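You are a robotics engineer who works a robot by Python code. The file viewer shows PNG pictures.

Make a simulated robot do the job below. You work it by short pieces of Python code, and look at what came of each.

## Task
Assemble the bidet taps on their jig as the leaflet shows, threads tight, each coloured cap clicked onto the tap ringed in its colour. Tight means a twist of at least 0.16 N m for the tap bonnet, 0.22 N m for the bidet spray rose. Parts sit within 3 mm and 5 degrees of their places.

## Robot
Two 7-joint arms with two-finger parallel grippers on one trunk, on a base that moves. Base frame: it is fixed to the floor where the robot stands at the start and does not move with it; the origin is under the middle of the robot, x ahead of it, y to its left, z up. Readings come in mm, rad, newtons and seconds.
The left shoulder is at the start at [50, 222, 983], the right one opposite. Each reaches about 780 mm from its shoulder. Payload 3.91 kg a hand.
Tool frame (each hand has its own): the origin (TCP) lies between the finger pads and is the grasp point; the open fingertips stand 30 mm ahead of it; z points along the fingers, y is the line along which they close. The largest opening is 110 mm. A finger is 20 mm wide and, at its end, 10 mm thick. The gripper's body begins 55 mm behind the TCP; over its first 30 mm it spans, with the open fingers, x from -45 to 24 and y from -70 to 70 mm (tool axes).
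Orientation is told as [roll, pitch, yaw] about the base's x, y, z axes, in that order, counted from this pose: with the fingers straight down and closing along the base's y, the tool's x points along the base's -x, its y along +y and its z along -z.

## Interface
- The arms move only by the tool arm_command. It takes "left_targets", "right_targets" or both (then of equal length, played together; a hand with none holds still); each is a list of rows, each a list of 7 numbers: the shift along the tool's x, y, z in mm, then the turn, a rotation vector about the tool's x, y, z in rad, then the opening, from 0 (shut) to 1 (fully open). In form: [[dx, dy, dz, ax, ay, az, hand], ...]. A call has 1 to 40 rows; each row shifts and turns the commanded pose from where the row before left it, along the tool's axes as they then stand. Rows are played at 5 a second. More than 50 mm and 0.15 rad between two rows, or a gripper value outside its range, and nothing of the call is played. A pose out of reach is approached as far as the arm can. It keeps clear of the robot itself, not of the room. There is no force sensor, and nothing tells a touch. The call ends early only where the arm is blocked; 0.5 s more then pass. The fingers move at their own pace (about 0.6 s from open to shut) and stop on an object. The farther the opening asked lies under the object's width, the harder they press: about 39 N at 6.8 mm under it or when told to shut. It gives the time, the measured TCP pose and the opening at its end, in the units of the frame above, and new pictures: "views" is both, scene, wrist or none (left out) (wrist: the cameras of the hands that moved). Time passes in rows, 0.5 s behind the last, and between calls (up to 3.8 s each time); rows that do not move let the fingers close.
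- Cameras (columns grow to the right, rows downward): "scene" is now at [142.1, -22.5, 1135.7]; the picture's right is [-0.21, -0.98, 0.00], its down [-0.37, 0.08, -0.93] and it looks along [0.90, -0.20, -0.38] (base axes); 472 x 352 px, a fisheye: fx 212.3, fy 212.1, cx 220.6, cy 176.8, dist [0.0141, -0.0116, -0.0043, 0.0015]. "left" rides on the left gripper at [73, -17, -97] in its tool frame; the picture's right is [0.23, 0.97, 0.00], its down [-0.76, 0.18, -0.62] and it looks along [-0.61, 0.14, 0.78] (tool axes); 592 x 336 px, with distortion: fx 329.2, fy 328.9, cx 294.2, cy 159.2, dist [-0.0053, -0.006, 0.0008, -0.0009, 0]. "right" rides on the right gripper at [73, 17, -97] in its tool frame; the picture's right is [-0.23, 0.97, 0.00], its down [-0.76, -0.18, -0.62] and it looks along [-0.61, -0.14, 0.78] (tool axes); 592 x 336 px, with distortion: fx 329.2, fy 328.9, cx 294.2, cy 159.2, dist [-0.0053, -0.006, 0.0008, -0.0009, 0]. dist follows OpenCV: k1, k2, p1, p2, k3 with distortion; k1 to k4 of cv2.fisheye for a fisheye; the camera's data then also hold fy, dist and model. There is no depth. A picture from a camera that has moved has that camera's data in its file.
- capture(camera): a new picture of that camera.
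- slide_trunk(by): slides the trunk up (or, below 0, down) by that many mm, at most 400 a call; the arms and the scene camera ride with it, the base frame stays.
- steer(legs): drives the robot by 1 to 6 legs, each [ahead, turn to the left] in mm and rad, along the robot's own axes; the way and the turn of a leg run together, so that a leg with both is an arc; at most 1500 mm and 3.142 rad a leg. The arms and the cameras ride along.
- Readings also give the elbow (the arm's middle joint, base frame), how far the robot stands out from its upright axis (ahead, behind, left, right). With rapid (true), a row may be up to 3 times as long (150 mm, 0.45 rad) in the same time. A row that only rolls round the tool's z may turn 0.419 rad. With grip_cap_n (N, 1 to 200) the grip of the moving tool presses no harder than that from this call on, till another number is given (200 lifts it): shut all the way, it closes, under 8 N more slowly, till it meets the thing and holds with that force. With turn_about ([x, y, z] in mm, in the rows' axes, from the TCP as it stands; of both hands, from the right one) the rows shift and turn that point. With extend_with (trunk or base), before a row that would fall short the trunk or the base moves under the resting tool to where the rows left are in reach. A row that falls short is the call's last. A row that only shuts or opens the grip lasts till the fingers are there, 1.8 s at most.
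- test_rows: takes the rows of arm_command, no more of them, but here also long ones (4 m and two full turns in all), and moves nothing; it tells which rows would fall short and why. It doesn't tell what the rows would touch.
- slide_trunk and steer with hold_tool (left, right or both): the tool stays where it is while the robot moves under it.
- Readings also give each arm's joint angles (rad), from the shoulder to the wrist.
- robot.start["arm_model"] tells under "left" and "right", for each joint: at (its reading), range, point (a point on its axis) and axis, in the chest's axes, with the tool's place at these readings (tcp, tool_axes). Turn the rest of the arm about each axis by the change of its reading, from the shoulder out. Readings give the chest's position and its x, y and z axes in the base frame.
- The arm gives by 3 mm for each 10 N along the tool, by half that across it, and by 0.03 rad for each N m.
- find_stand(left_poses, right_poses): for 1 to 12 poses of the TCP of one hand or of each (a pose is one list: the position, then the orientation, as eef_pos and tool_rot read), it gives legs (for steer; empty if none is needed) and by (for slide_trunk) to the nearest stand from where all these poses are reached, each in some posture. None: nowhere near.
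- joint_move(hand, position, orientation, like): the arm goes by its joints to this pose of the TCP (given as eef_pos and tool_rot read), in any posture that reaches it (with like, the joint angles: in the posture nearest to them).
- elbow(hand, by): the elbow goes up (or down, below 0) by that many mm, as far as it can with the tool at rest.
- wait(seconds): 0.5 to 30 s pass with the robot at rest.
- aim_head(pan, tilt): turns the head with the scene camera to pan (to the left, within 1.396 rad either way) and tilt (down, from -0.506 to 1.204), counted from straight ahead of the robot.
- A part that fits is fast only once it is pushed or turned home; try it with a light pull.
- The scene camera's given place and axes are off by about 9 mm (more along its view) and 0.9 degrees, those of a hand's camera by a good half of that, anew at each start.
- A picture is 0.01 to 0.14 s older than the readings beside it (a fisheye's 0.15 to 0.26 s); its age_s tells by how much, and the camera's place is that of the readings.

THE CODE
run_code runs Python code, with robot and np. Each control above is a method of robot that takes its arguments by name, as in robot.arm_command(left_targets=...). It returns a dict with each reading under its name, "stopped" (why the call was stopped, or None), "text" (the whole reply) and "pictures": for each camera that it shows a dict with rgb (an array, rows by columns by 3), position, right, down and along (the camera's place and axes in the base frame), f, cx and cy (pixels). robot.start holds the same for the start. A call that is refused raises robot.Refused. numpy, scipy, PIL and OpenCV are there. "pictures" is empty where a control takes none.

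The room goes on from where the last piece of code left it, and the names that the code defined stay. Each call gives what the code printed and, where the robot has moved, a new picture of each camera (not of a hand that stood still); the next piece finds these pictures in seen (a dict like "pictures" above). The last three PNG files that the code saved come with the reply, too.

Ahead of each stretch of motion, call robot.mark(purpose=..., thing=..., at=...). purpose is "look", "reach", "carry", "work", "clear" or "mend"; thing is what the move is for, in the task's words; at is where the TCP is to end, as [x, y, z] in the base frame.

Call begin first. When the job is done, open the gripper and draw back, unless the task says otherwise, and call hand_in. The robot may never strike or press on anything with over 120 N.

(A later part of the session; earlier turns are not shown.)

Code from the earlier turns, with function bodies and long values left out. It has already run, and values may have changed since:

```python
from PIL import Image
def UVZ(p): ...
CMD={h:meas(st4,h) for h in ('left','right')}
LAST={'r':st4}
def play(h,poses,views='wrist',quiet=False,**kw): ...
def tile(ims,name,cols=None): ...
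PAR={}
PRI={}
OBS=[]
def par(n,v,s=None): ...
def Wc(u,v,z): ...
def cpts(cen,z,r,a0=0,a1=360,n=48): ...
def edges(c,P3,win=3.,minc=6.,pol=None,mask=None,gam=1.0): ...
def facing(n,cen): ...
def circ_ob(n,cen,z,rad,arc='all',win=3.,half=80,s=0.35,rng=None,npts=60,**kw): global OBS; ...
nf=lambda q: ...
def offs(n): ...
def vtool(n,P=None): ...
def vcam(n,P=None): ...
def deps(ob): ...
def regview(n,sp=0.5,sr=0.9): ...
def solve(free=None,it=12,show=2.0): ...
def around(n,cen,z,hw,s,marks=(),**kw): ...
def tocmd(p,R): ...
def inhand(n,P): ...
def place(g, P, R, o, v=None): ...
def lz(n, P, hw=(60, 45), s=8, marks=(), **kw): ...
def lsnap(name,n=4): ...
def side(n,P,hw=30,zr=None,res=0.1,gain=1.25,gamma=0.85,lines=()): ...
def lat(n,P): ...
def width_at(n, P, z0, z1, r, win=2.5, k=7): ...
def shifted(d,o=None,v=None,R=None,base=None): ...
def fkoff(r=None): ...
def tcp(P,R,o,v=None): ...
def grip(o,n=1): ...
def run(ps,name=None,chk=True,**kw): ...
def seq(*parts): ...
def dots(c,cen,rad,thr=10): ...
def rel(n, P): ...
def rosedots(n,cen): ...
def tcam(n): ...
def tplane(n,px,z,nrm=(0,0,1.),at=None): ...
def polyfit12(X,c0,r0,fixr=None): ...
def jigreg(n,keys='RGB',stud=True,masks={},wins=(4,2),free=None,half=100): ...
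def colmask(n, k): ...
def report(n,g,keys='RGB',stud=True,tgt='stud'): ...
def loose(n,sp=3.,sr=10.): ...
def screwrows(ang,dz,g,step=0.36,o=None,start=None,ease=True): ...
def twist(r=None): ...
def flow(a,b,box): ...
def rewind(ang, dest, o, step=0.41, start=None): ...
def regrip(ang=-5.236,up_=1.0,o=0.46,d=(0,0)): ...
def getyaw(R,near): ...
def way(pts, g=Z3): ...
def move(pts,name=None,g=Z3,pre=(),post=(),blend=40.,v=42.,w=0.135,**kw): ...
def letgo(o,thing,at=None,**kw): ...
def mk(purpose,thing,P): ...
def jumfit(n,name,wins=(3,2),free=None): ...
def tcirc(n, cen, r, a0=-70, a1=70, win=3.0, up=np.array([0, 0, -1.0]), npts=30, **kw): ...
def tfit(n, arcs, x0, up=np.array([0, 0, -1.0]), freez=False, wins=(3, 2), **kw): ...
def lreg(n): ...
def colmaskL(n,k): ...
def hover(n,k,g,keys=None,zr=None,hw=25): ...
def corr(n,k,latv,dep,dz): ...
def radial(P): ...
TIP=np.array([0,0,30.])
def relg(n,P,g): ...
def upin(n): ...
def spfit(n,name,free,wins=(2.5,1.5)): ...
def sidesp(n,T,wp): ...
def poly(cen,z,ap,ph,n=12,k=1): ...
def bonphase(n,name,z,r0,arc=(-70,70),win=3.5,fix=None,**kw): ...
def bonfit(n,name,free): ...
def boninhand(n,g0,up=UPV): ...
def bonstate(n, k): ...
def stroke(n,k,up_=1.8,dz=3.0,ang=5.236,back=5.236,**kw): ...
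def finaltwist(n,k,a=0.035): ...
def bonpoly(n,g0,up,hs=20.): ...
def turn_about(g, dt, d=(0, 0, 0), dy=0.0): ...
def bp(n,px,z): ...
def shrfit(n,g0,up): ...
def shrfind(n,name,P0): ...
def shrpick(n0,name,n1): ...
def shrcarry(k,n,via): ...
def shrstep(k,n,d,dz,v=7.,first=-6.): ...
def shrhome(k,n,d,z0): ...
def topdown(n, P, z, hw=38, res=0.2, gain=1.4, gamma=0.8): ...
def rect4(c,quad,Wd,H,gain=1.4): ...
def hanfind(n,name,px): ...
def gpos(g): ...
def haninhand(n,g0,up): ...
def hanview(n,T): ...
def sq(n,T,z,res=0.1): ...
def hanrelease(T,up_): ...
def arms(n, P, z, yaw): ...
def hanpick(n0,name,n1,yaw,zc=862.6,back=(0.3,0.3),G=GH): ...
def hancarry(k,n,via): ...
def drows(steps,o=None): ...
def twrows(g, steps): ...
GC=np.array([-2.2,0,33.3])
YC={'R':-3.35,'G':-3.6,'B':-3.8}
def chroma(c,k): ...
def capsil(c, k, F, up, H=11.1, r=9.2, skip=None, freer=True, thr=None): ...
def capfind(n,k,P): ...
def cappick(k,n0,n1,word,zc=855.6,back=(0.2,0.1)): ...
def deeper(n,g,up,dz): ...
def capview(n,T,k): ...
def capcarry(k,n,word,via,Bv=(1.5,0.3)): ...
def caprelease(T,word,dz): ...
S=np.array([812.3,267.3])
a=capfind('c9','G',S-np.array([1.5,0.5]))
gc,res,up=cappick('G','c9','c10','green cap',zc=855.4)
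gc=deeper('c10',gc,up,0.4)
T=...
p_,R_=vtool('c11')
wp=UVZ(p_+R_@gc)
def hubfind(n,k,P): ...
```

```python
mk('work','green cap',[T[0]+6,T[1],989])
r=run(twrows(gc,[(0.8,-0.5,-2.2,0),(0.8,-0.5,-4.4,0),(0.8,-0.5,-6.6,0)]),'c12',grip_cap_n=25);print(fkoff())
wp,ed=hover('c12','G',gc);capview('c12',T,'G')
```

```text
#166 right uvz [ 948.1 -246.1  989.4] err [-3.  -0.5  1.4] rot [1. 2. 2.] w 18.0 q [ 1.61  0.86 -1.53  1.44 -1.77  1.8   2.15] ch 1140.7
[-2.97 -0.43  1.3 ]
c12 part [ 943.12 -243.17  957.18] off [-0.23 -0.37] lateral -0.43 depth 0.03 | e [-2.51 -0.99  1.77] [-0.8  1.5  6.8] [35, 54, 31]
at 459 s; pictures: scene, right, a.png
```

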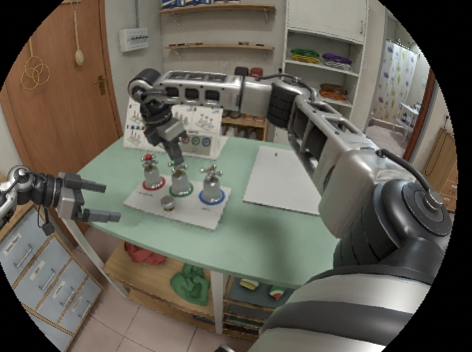

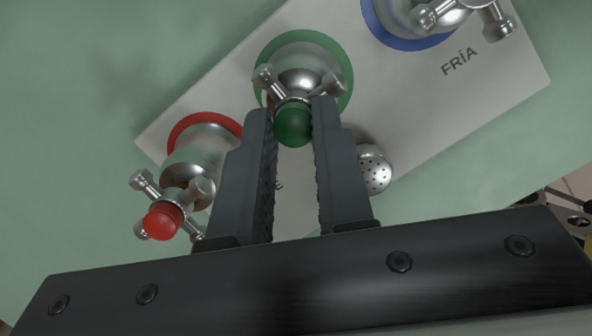

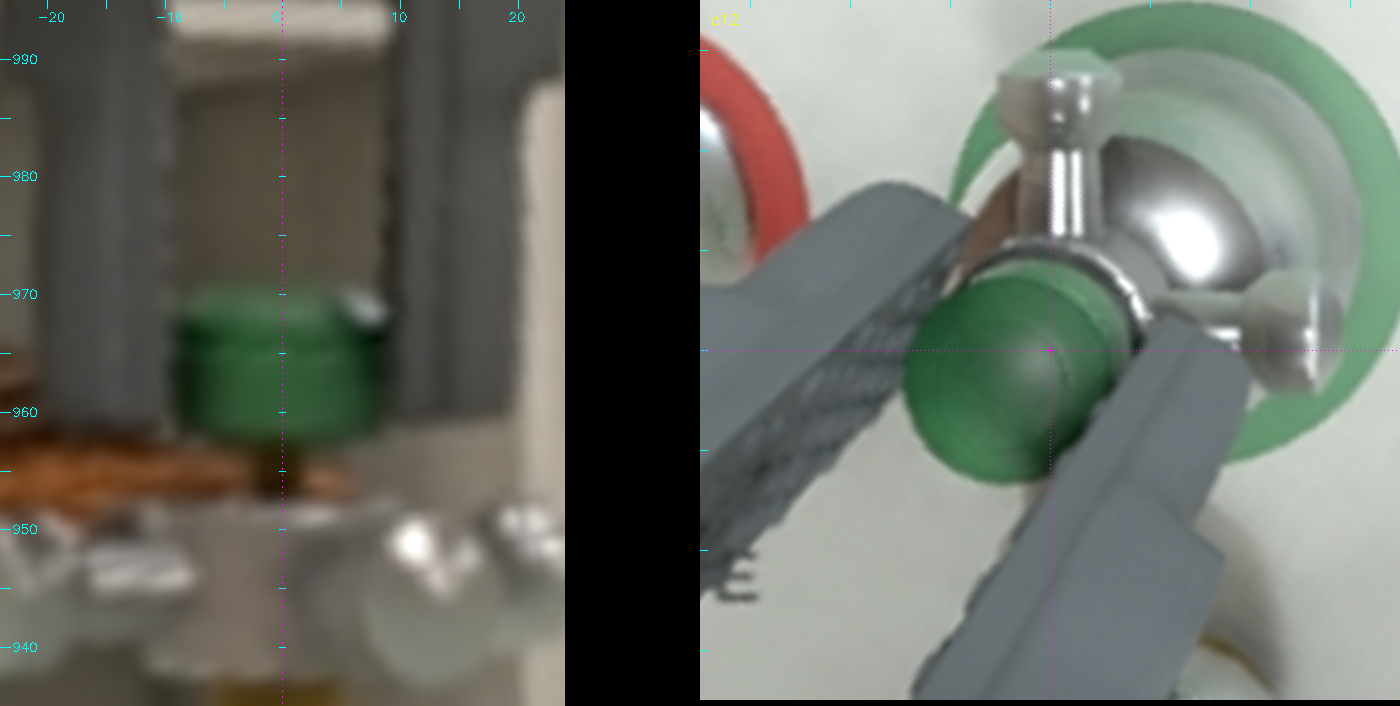

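```python
def cappress(k,word,n1,n2,z0,d=(0,0)):
    mk('work',word,[T[0]+6,T[1],979]);a=952.3-z0
    r=run(twrows(gc,[(d[0]/2,d[1]/2,a/2,0),(*d,a,0),(*d,a-2.2,0),(*d,a-4.4,0),(*d,a-6.6,0)]),n1,grip_cap_n=39);print(fkoff())
    wp,ed=hover(n1,k,gc)
    if wp[2]>953.: print('not down');capview(n1,T,k);return
    r=run(twrows(gc,[(0,0,4.,0),(0,0,7.,0),(0,0,9.,0),(0,0,10.5,0)]),n2,grip_cap_n=39);print(fkoff())
    wp,ed=hover(n2,k,gc)
    tile([side(n+'L',[*T,950],hw=27,zr=(928,980),res=0.085,lines=(0,)) for n in (n1,n2)],'/tmp/a.png')
cappress('G','green cap','c13','c14',wp[2],(0.1,0.2))
```

```text
#167 right uvz [ 949.5 -245.4  984.8] err [-1.8 -0.   8.3] rot [5. 5. 5.] w 17.8 q [ 1.6   0.86 -1.53  1.44 -1.78  1.78  2.16] ch 1140.9
[-1.84 -0.65  7.97]
c13 part [ 943.8  -242.87  951.7 ] off [ 0.46 -0.07] lateral 0.16 depth -0.44 | e [-1.82 -0.81  7.76] [2.2 3.3 9. ] [35, 55, 31]
#168 right uvz [ 949.2 -245.7  986. ] err [-2.  -0.3 -1. ] rot [-3.  0.  1.] w 17.8 q [ 1.61  0.87 -1.52  1.44 -1.77  1.79  2.15] ch 1139.8
[-2.95 -0.29 -0.81]
c14 part [ 943.68 -242.65  953.56] off [0.33 0.15] lateral 0.29 depth -0.23 | e [-2.13 -0.73 -0.86] [-3.3  0.2  6. ] [34, 54, 31]
at 462 s; pictures: scene, right, a.png
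```

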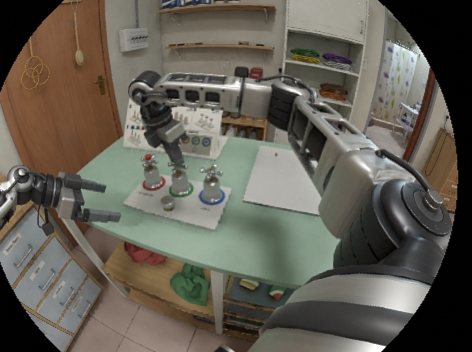

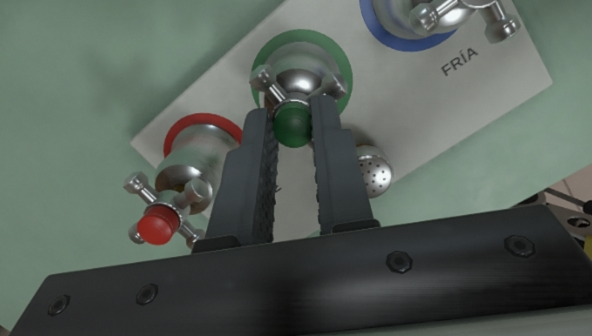

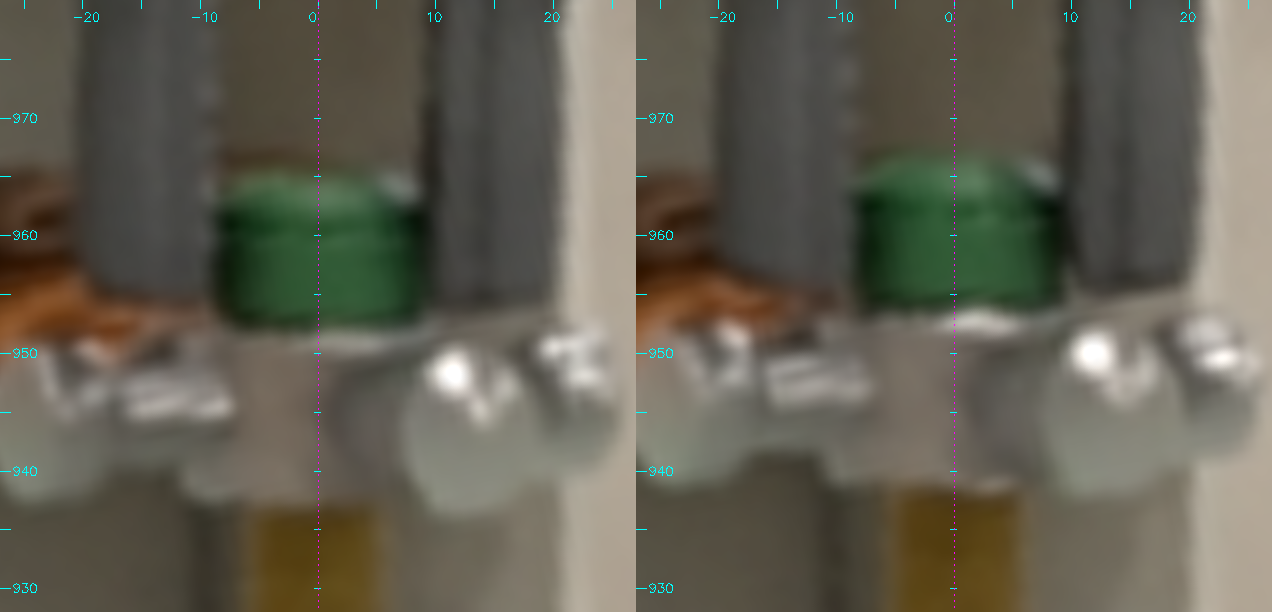

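```python
caprelease(T,'green cap',-3.2)
S=np.array([698.4,367.0])
mk('reach','blue cap',[S[0]+6,S[1]-4,920])
r=move([([T[0]+1,T[1],990],None,None,0.33),([890,-30,990],-3.65,None,0.33),([S[0]+12,S[1]-22,935],-3.7,-0.28,0.33),([S[0]-2,S[1]-1.5,883],-3.7,-0.28,0.33)],'c15',g=GC,blend=18.)
if r is not None:
    a=capfind('c15','B',S-np.array([2,1.5]));lsnap('c15L');lreg('c15L')
    tile([a,side('c15L',[*PAR['tapG'],950],hw=36,zr=(905,975),res=0.11,lines=(0,))],'/tmp/a.png')
```

```text
#170 right uvz [704.  362.5 918.5] err [0.1 0.9 2.9] rot [2. 2. 8.] w 36.9 q [ 1.78  2.   -1.76  0.89 -1.8   1.28  0.64] ch 1144.9
   rows 20 fk [0.75 2.49 3.43]
B [695.79 365.75] 8.74 0.105 60
at 467 s; pictures: scene, right, a.png
```

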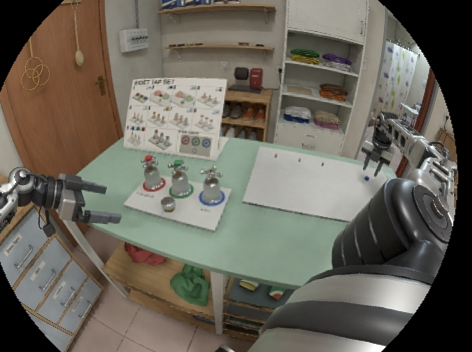

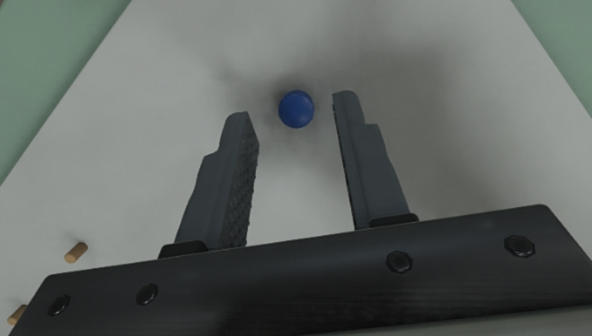

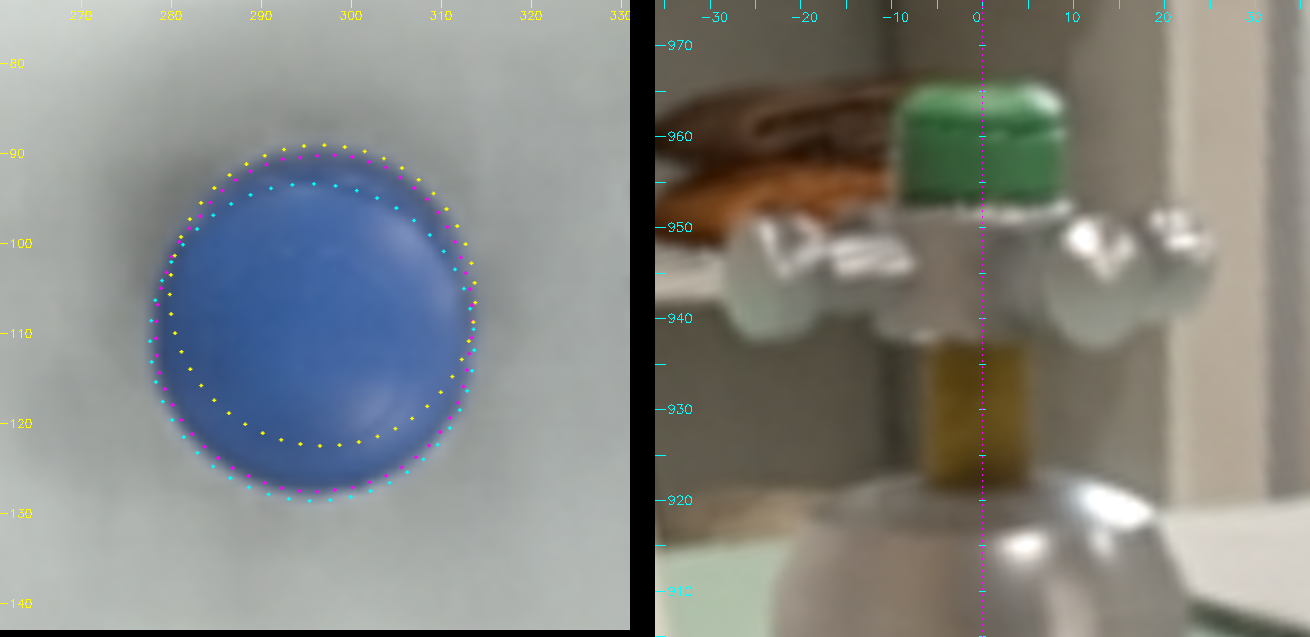

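```python
gc,res,up=cappick('B','c15','c16','blue cap',zc=855.0)
gc=deeper('c16',gc,up,0.4);gc[1]=0.
if res<0.3 and 16.5<LAST['r']['right_width']<19.5:
    YC['B']=-3.75;T=PAR['tapB'];wp=capcarry('B','c17','blue cap',[([900,10,990],None,None,None)],Bv=(1.6,0.5))
    if wp is not None:
        print(width_at('c17L',T,923,936,5.75),width_at('c17L',T,954,958,2.4,win=1.5),width_at('c17L',T,965,971,9.0))
        Image.fromarray(sq('c17',T,945.)).save('/tmp/c.png')
```

```text
[ -0.41   0.35 -28.  ]
#171 right uvz [703.2 362.6 891.9] err [-0.3  0.8  4.3] rot [0. 2. 8.] w 18.5 q [ 1.83  1.98 -1.9   0.85 -1.75  1.2   0.64] ch 1144.9
   rows 4 fk [-0.52  1.74  3.28]
in hand [-3.49  0.09 32.93] 9.06 0.076 60 18.5
#172 right uvz [ 947.6 -151.6  994.9] err [-2.1 -0.5  0.3] rot [-2.  3.  3.] w 18.4 q [ 1.62  1.15 -1.52  1.78 -1.73  1.87  2.35] ch 1142.9
   rows 19 fk [-0.89  1.06  0.66]
c17 part [ 943.21 -147.23  962.03] off [-0.28  0.78] lateral 0.41 depth 0.72 | e [-1.48 -0.29  0.02] [-3.4  2.2  7.9] [19, 31, 51]
(np.float64(0.13), np.float64(5.53)) (np.float64(0.33), np.float64(2.21)) (np.float64(1.47), np.float64(9.65))
at 473 s; pictures: scene, right, b.png, a.png, c.png
```

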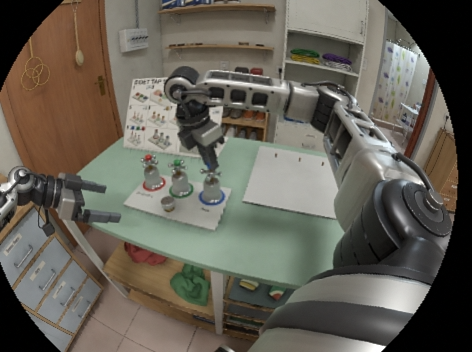

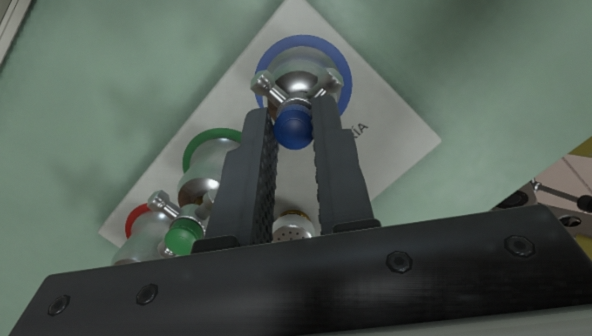

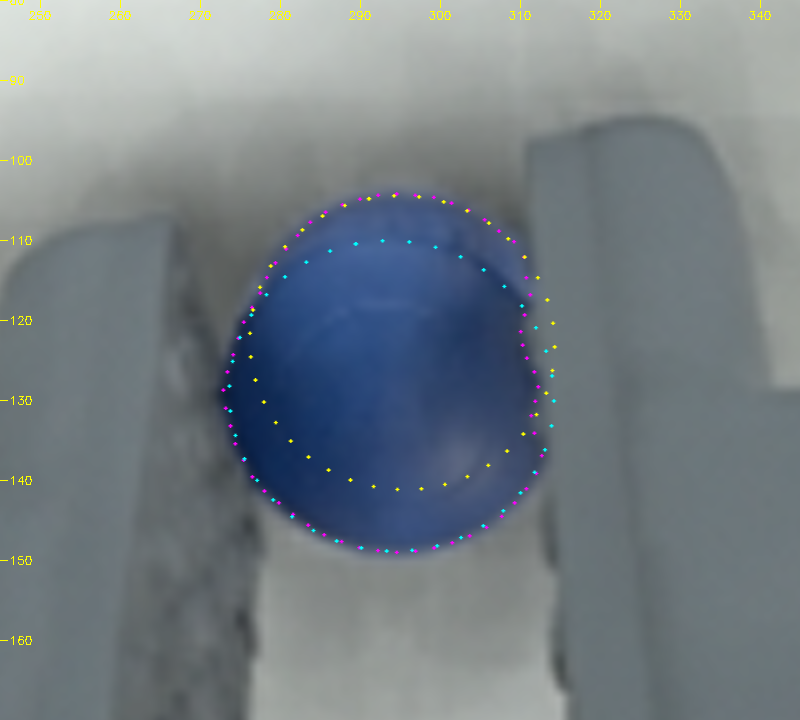

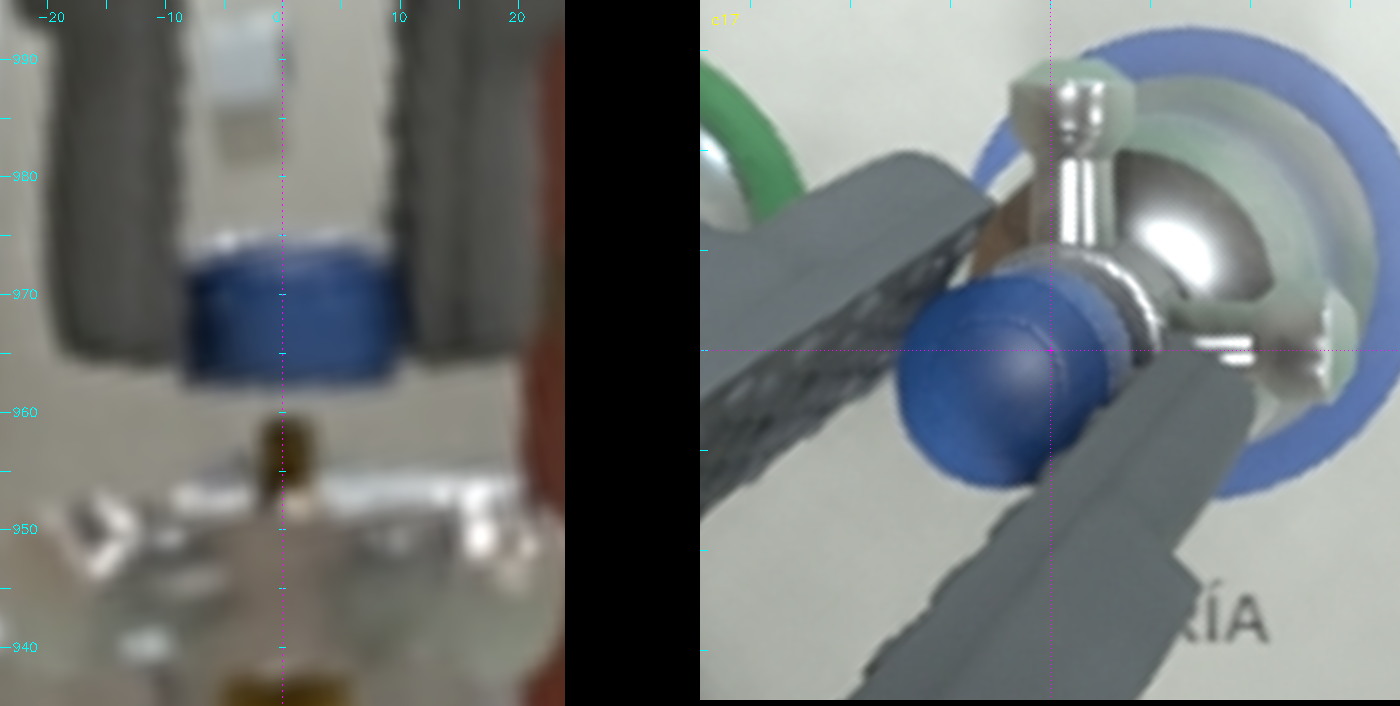

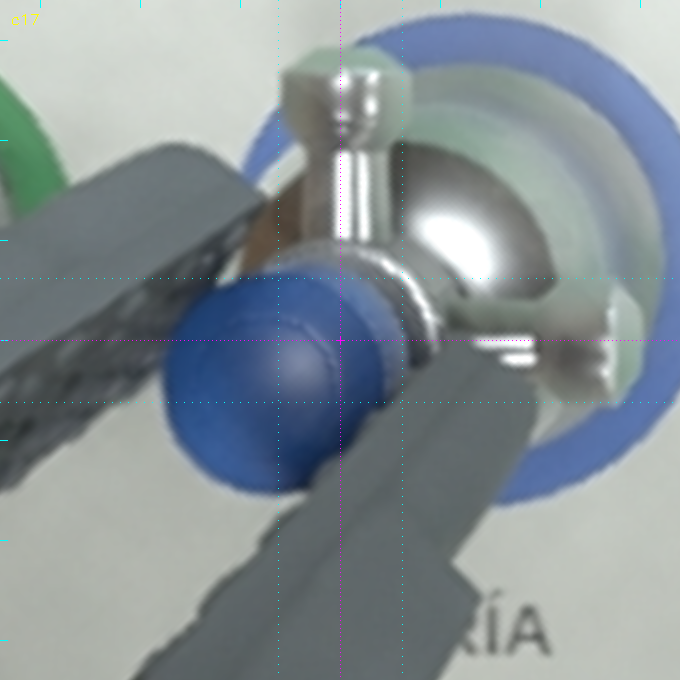

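```python
mk('work','blue cap',[T[0]+6,T[1],989])
r=run(twrows(gc,[(0.15,-0.55,-1.5,0),(0.15,-0.55,-3.5,0),(0.15,-0.55,-5.6,0)]),'c18',grip_cap_n=25);print(fkoff())
wp,ed=hover('c18','B',gc);capview('c18',T,'B')
```

```text
#173 right uvz [ 947.6 -152.5  992.2] err [-2.3 -0.9  3.2] rot [1. 5. 4.] w 18.4 q [ 1.61  1.15 -1.52  1.78 -1.74  1.86  2.36] ch 1143.0
[-0.78 -0.25  2.79]
c18 part [ 943.99 -149.1   959.1 ] off [ 0.5  -1.09] lateral -0.50 depth -1.09 | e [-0.77 -1.54  2.68] [-0.7  2.9  8.6] [19, 31, 52]
at 474 s; pictures: scene, right, a.png
```

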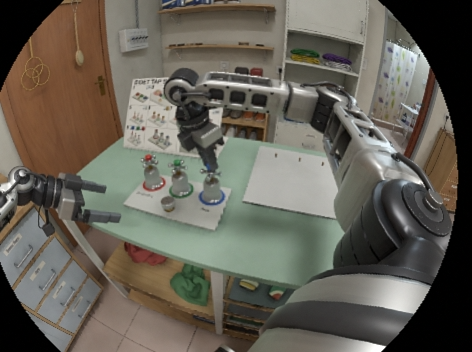

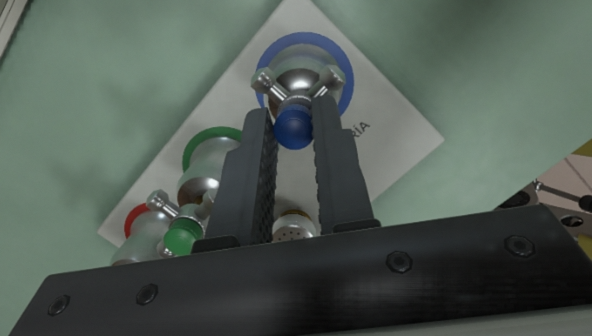

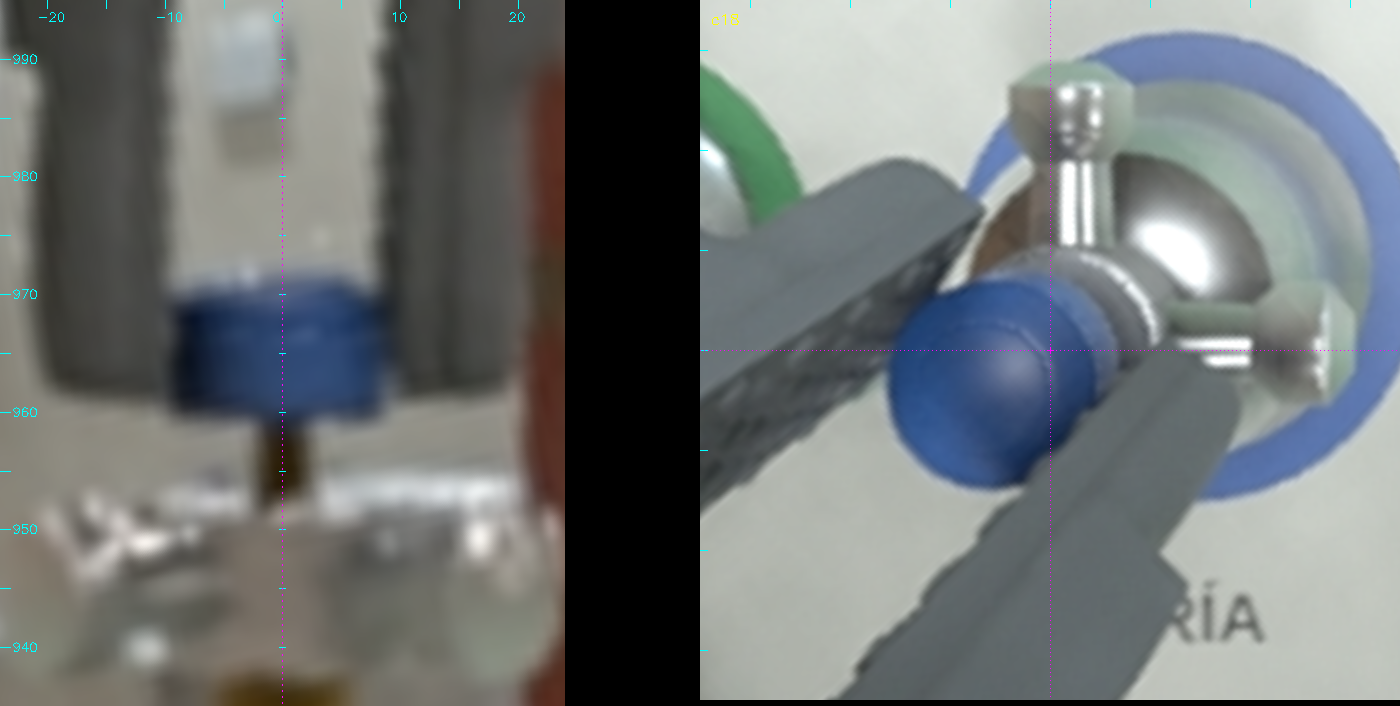

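```python
mk('mend','blue cap',[949.5,-150,989])
r=run(twrows(gc,[(-0.05,0.5,1.7,0),(-0.1,1.0,1.7,0),(-0.15,1.5,1.4,0),(-0.15,1.5,0,0)]),'c19',grip_cap_n=25);print(fkoff())
wp,ed=hover('c19','B',gc);capview('c19',T,'B')
```

```text
#174 right uvz [ 948.  -151.2  992.9] err [-1.7 -1.1  3.9] rot [0. 2. 4.] w 18.4 q [ 1.61  1.15 -1.52  1.78 -1.73  1.86  2.36] ch 1142.9
[-0.56 -0.67  3.12]
c19 part [ 943.78 -148.08  959.15] off [ 0.29 -0.08] lateral 0.13 depth -0.27 | e [-0.89 -2.01  2.74] [-1.3  1.2  8.1] [19, 31, 51]
at 475 s; pictures: scene, a.png
```

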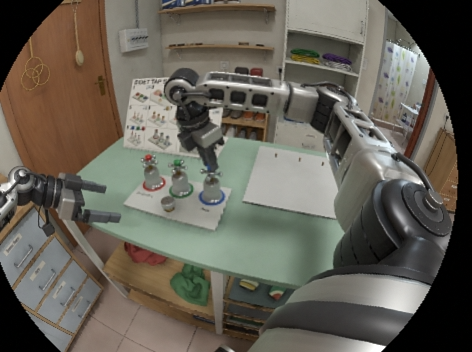

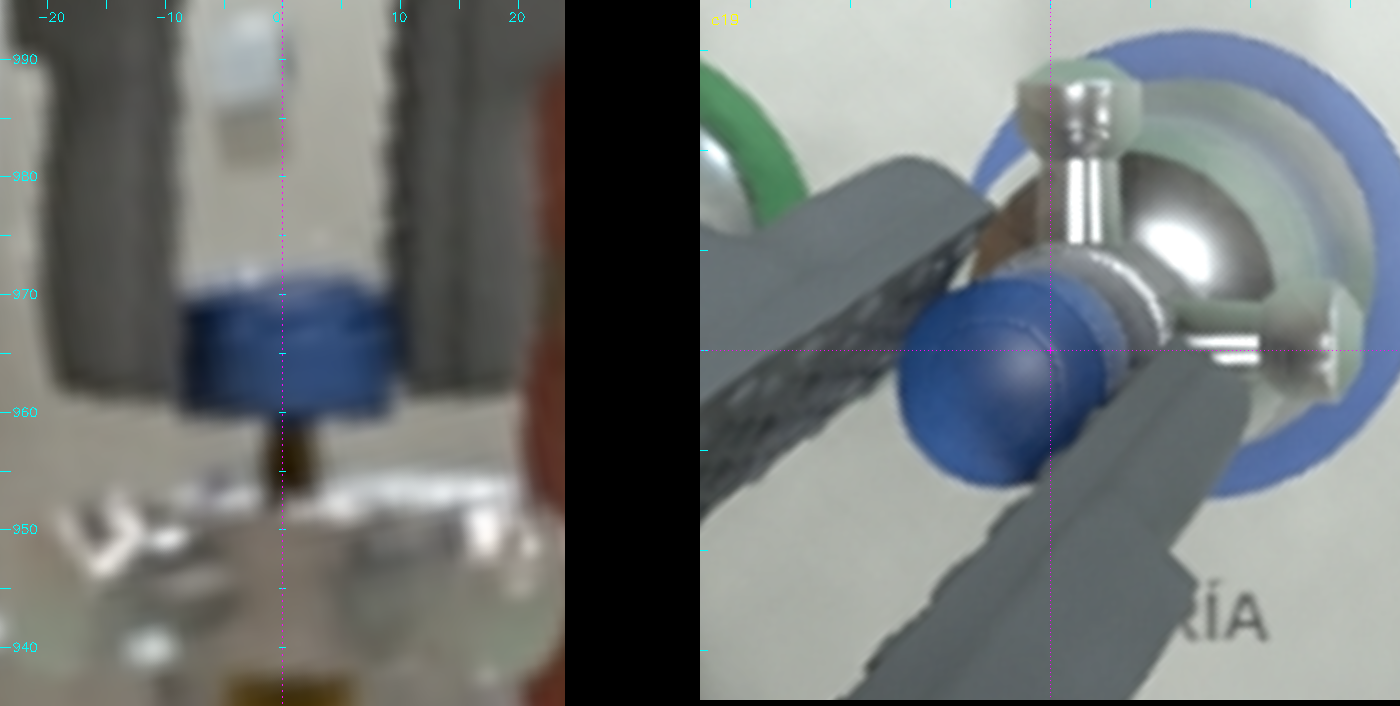

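```python
r=run(twrows(gc,[(-0.1,0.5,2.2,0),(-0.2,1.0,2.2,0),(-0.25,1.5,2.0,0),(-0.25,1.5,1.0,0),(-0.25,1.5,0,0)]),'c20',grip_cap_n=25);print(fkoff())
wp,ed=hover('c20','B',gc);capview('c20',T,'B')
```

```text
#175 right uvz [ 946.8 -150.5  990.8] err [-2.6 -1.8  1.8] rot [-2.  2.  4.] w 18.4 q [ 1.61  1.16 -1.52  1.79 -1.74  1.86  2.35] ch 1142.9
[-1.1  -0.68  1.58]
c20 part [ 943.14 -146.06  957.79] off [-0.34  1.95] lateral 1.26 depth 1.53 | e [-1.29 -1.53  1.38] [-2.7  1.3  7.8] [19, 31, 50]
at 476 s; pictures: scene, a.png
```

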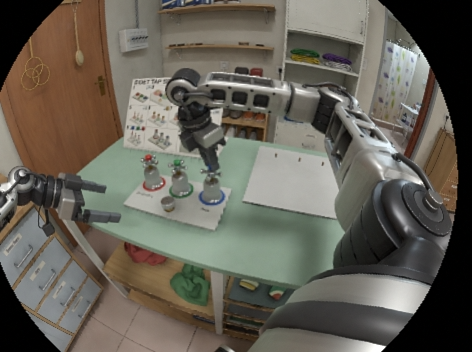

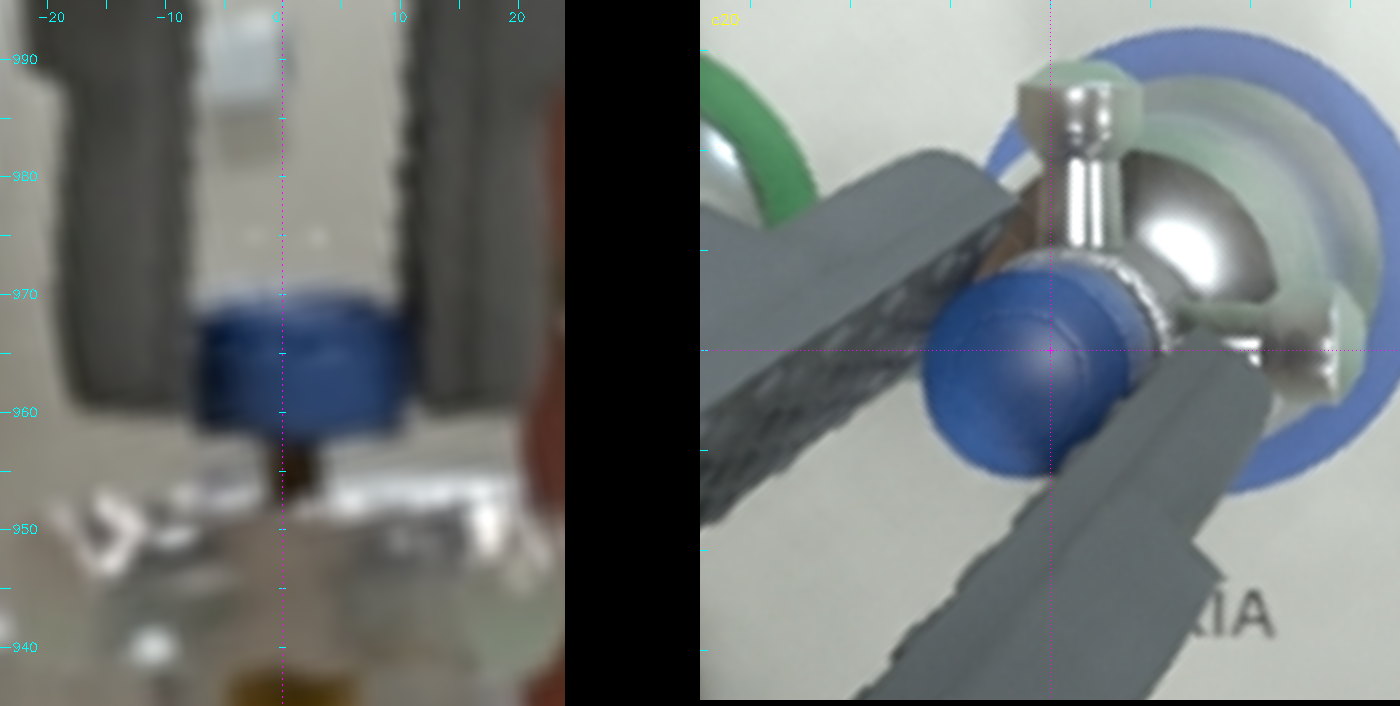

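```python
cappress('B','blue cap','c21','c22',wp[2],(0.1,-1.3))
```

```text
#176 right uvz [ 949.3 -150.9  985.1] err [-0.3 -1.   8.2] rot [5. 6. 6.] w 18.0 q [ 1.6   1.15 -1.52  1.79 -1.75  1.84  2.36] ch 1143.2
[-2.01 -0.17  8.14]
c21 part [ 943.65 -147.72  952.18] off [0.16 0.29] lateral 0.33 depth 0.07 | e [-0.73 -1.75  7.85] [ 2.4  3.  11. ] [17, 31, 51]
#177 right uvz [ 947.4 -151.1  986.5] err [-2.2 -1.2 -0.9] rot [-2.  0.  6.] w 18.0 q [ 1.6   1.16 -1.52  1.79 -1.74  1.85  2.36] ch 1142.0
[-3.63 -0.76 -0.86]
c22 part [ 943.22 -147.04  953.95] off [-0.27  0.97] lateral 0.56 depth 0.84 | e [-1.36 -1.19 -0.86] [-3.   0.1  8.2] [18, 32, 51]
at 478 s; pictures: scene, right, a.png
```

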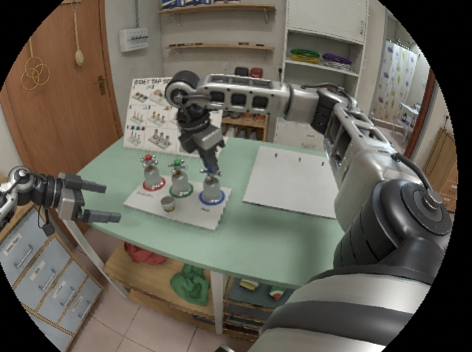

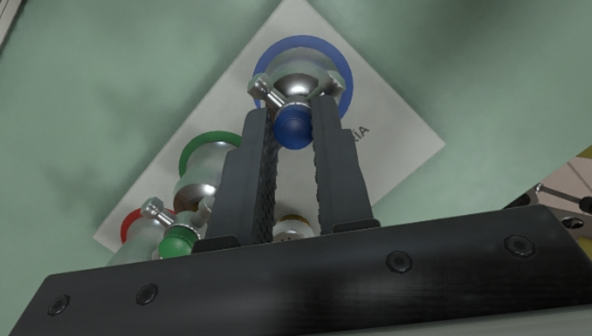

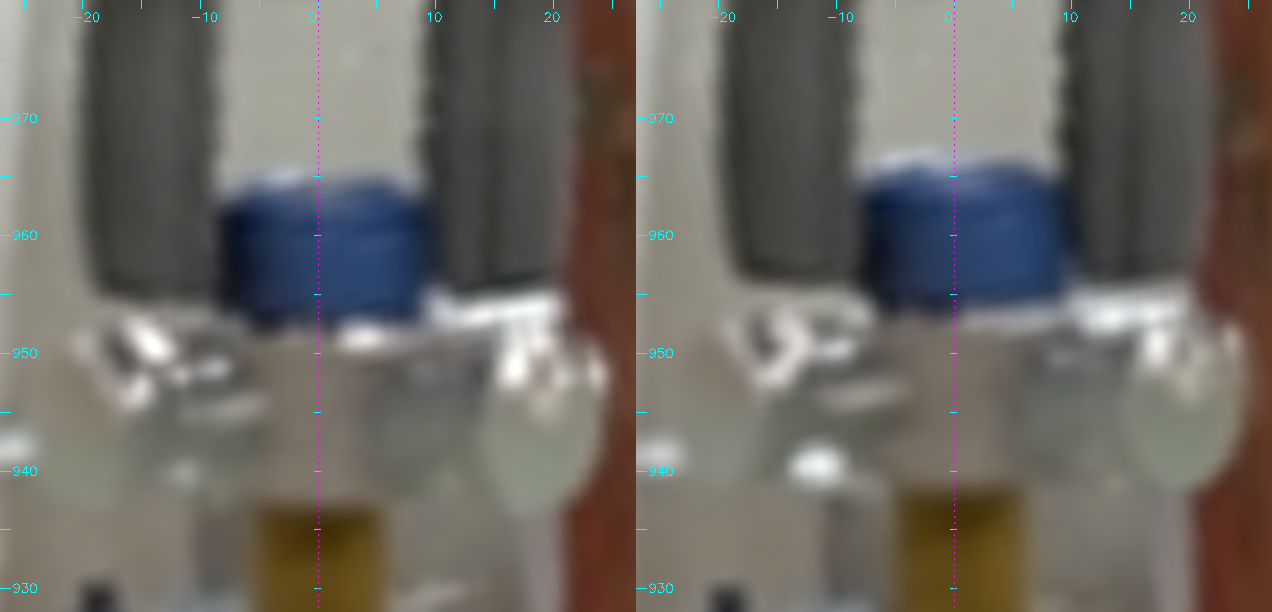

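```python
caprelease(T,'blue cap',-3.2)
mk('clear','blue cap',[1000,-215,1100])
r=move([([T[0]+1,T[1],995],None,None,0.35),([990,-215,1070],-np.pi,-0.3,1.0)],'f1',g=TIP,blend=20.,grip_cap_n=200)
regview('f1',2.5,4.);PRI['e_f1']=(np.zeros(6),np.array([2.]*3+[3,3,8.]));ed=jigreg('f1','RGB',False,half=150);print(PAR['e_f1'].round(1),[len(e) for e in ed])
lsnap('f1L');lreg('f1L')
tile([sq('f1',PAR['tap'+k],945.,res=0.15) for k in 'RGB'],'/tmp/a.png')
tile([side('f1L',[*PAR['tap'+k],920],hw=42,zr=(850,975),res=0.18,lines=(0,)) for k in 'RGB'],'/tmp/b.png')
```

```text
#179 right uvz [ 996.9 -217.4 1098.1] err [-2.1 -1.4 -0.1] rot [-5. -0.  3.] w 107.9 q [ 2.    0.93 -1.69  1.7  -1.57  1.87  1.87] ch 1140.5
   rows 8 fk [-2.6  -0.41 -1.12]
[-2.2 -0.6 -0.8 -6.5 -0.7  5.7] [63, 43, 35]
at 481 s; pictures: scene, right, a.png, b.png
```

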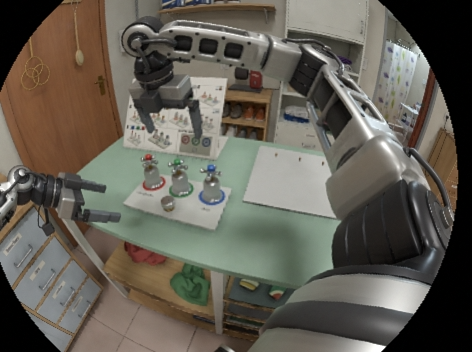

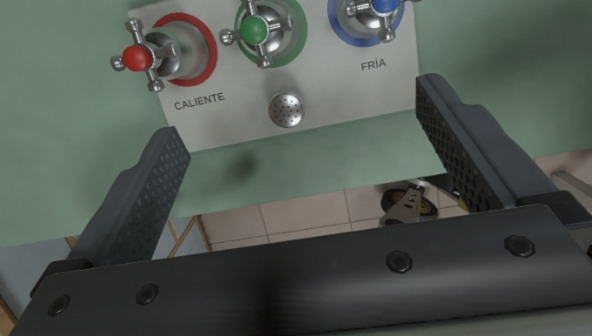

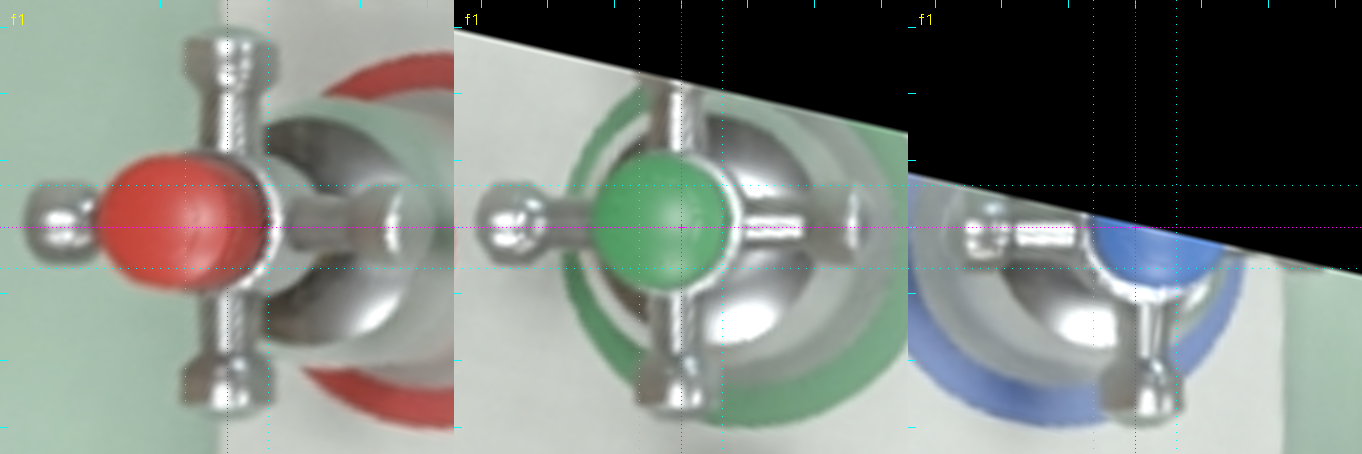

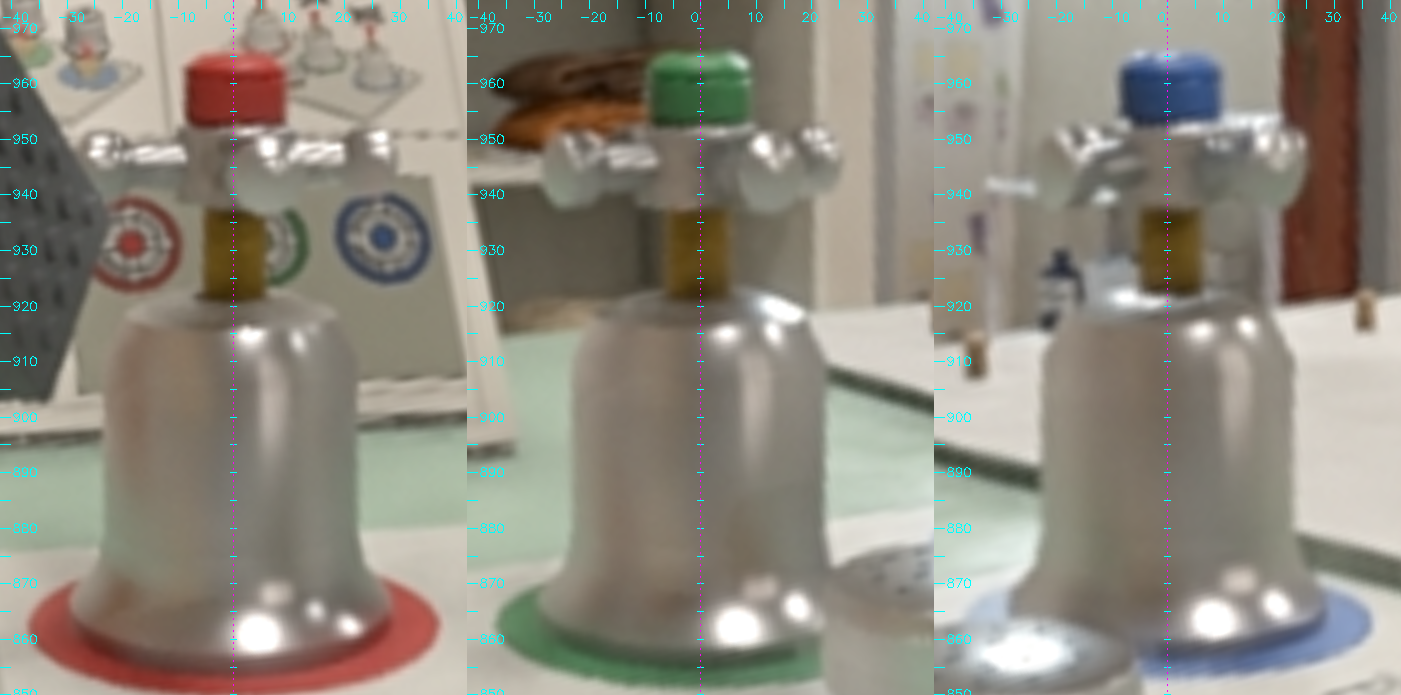

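Request:
hand_in()

```text
Handed in.
```

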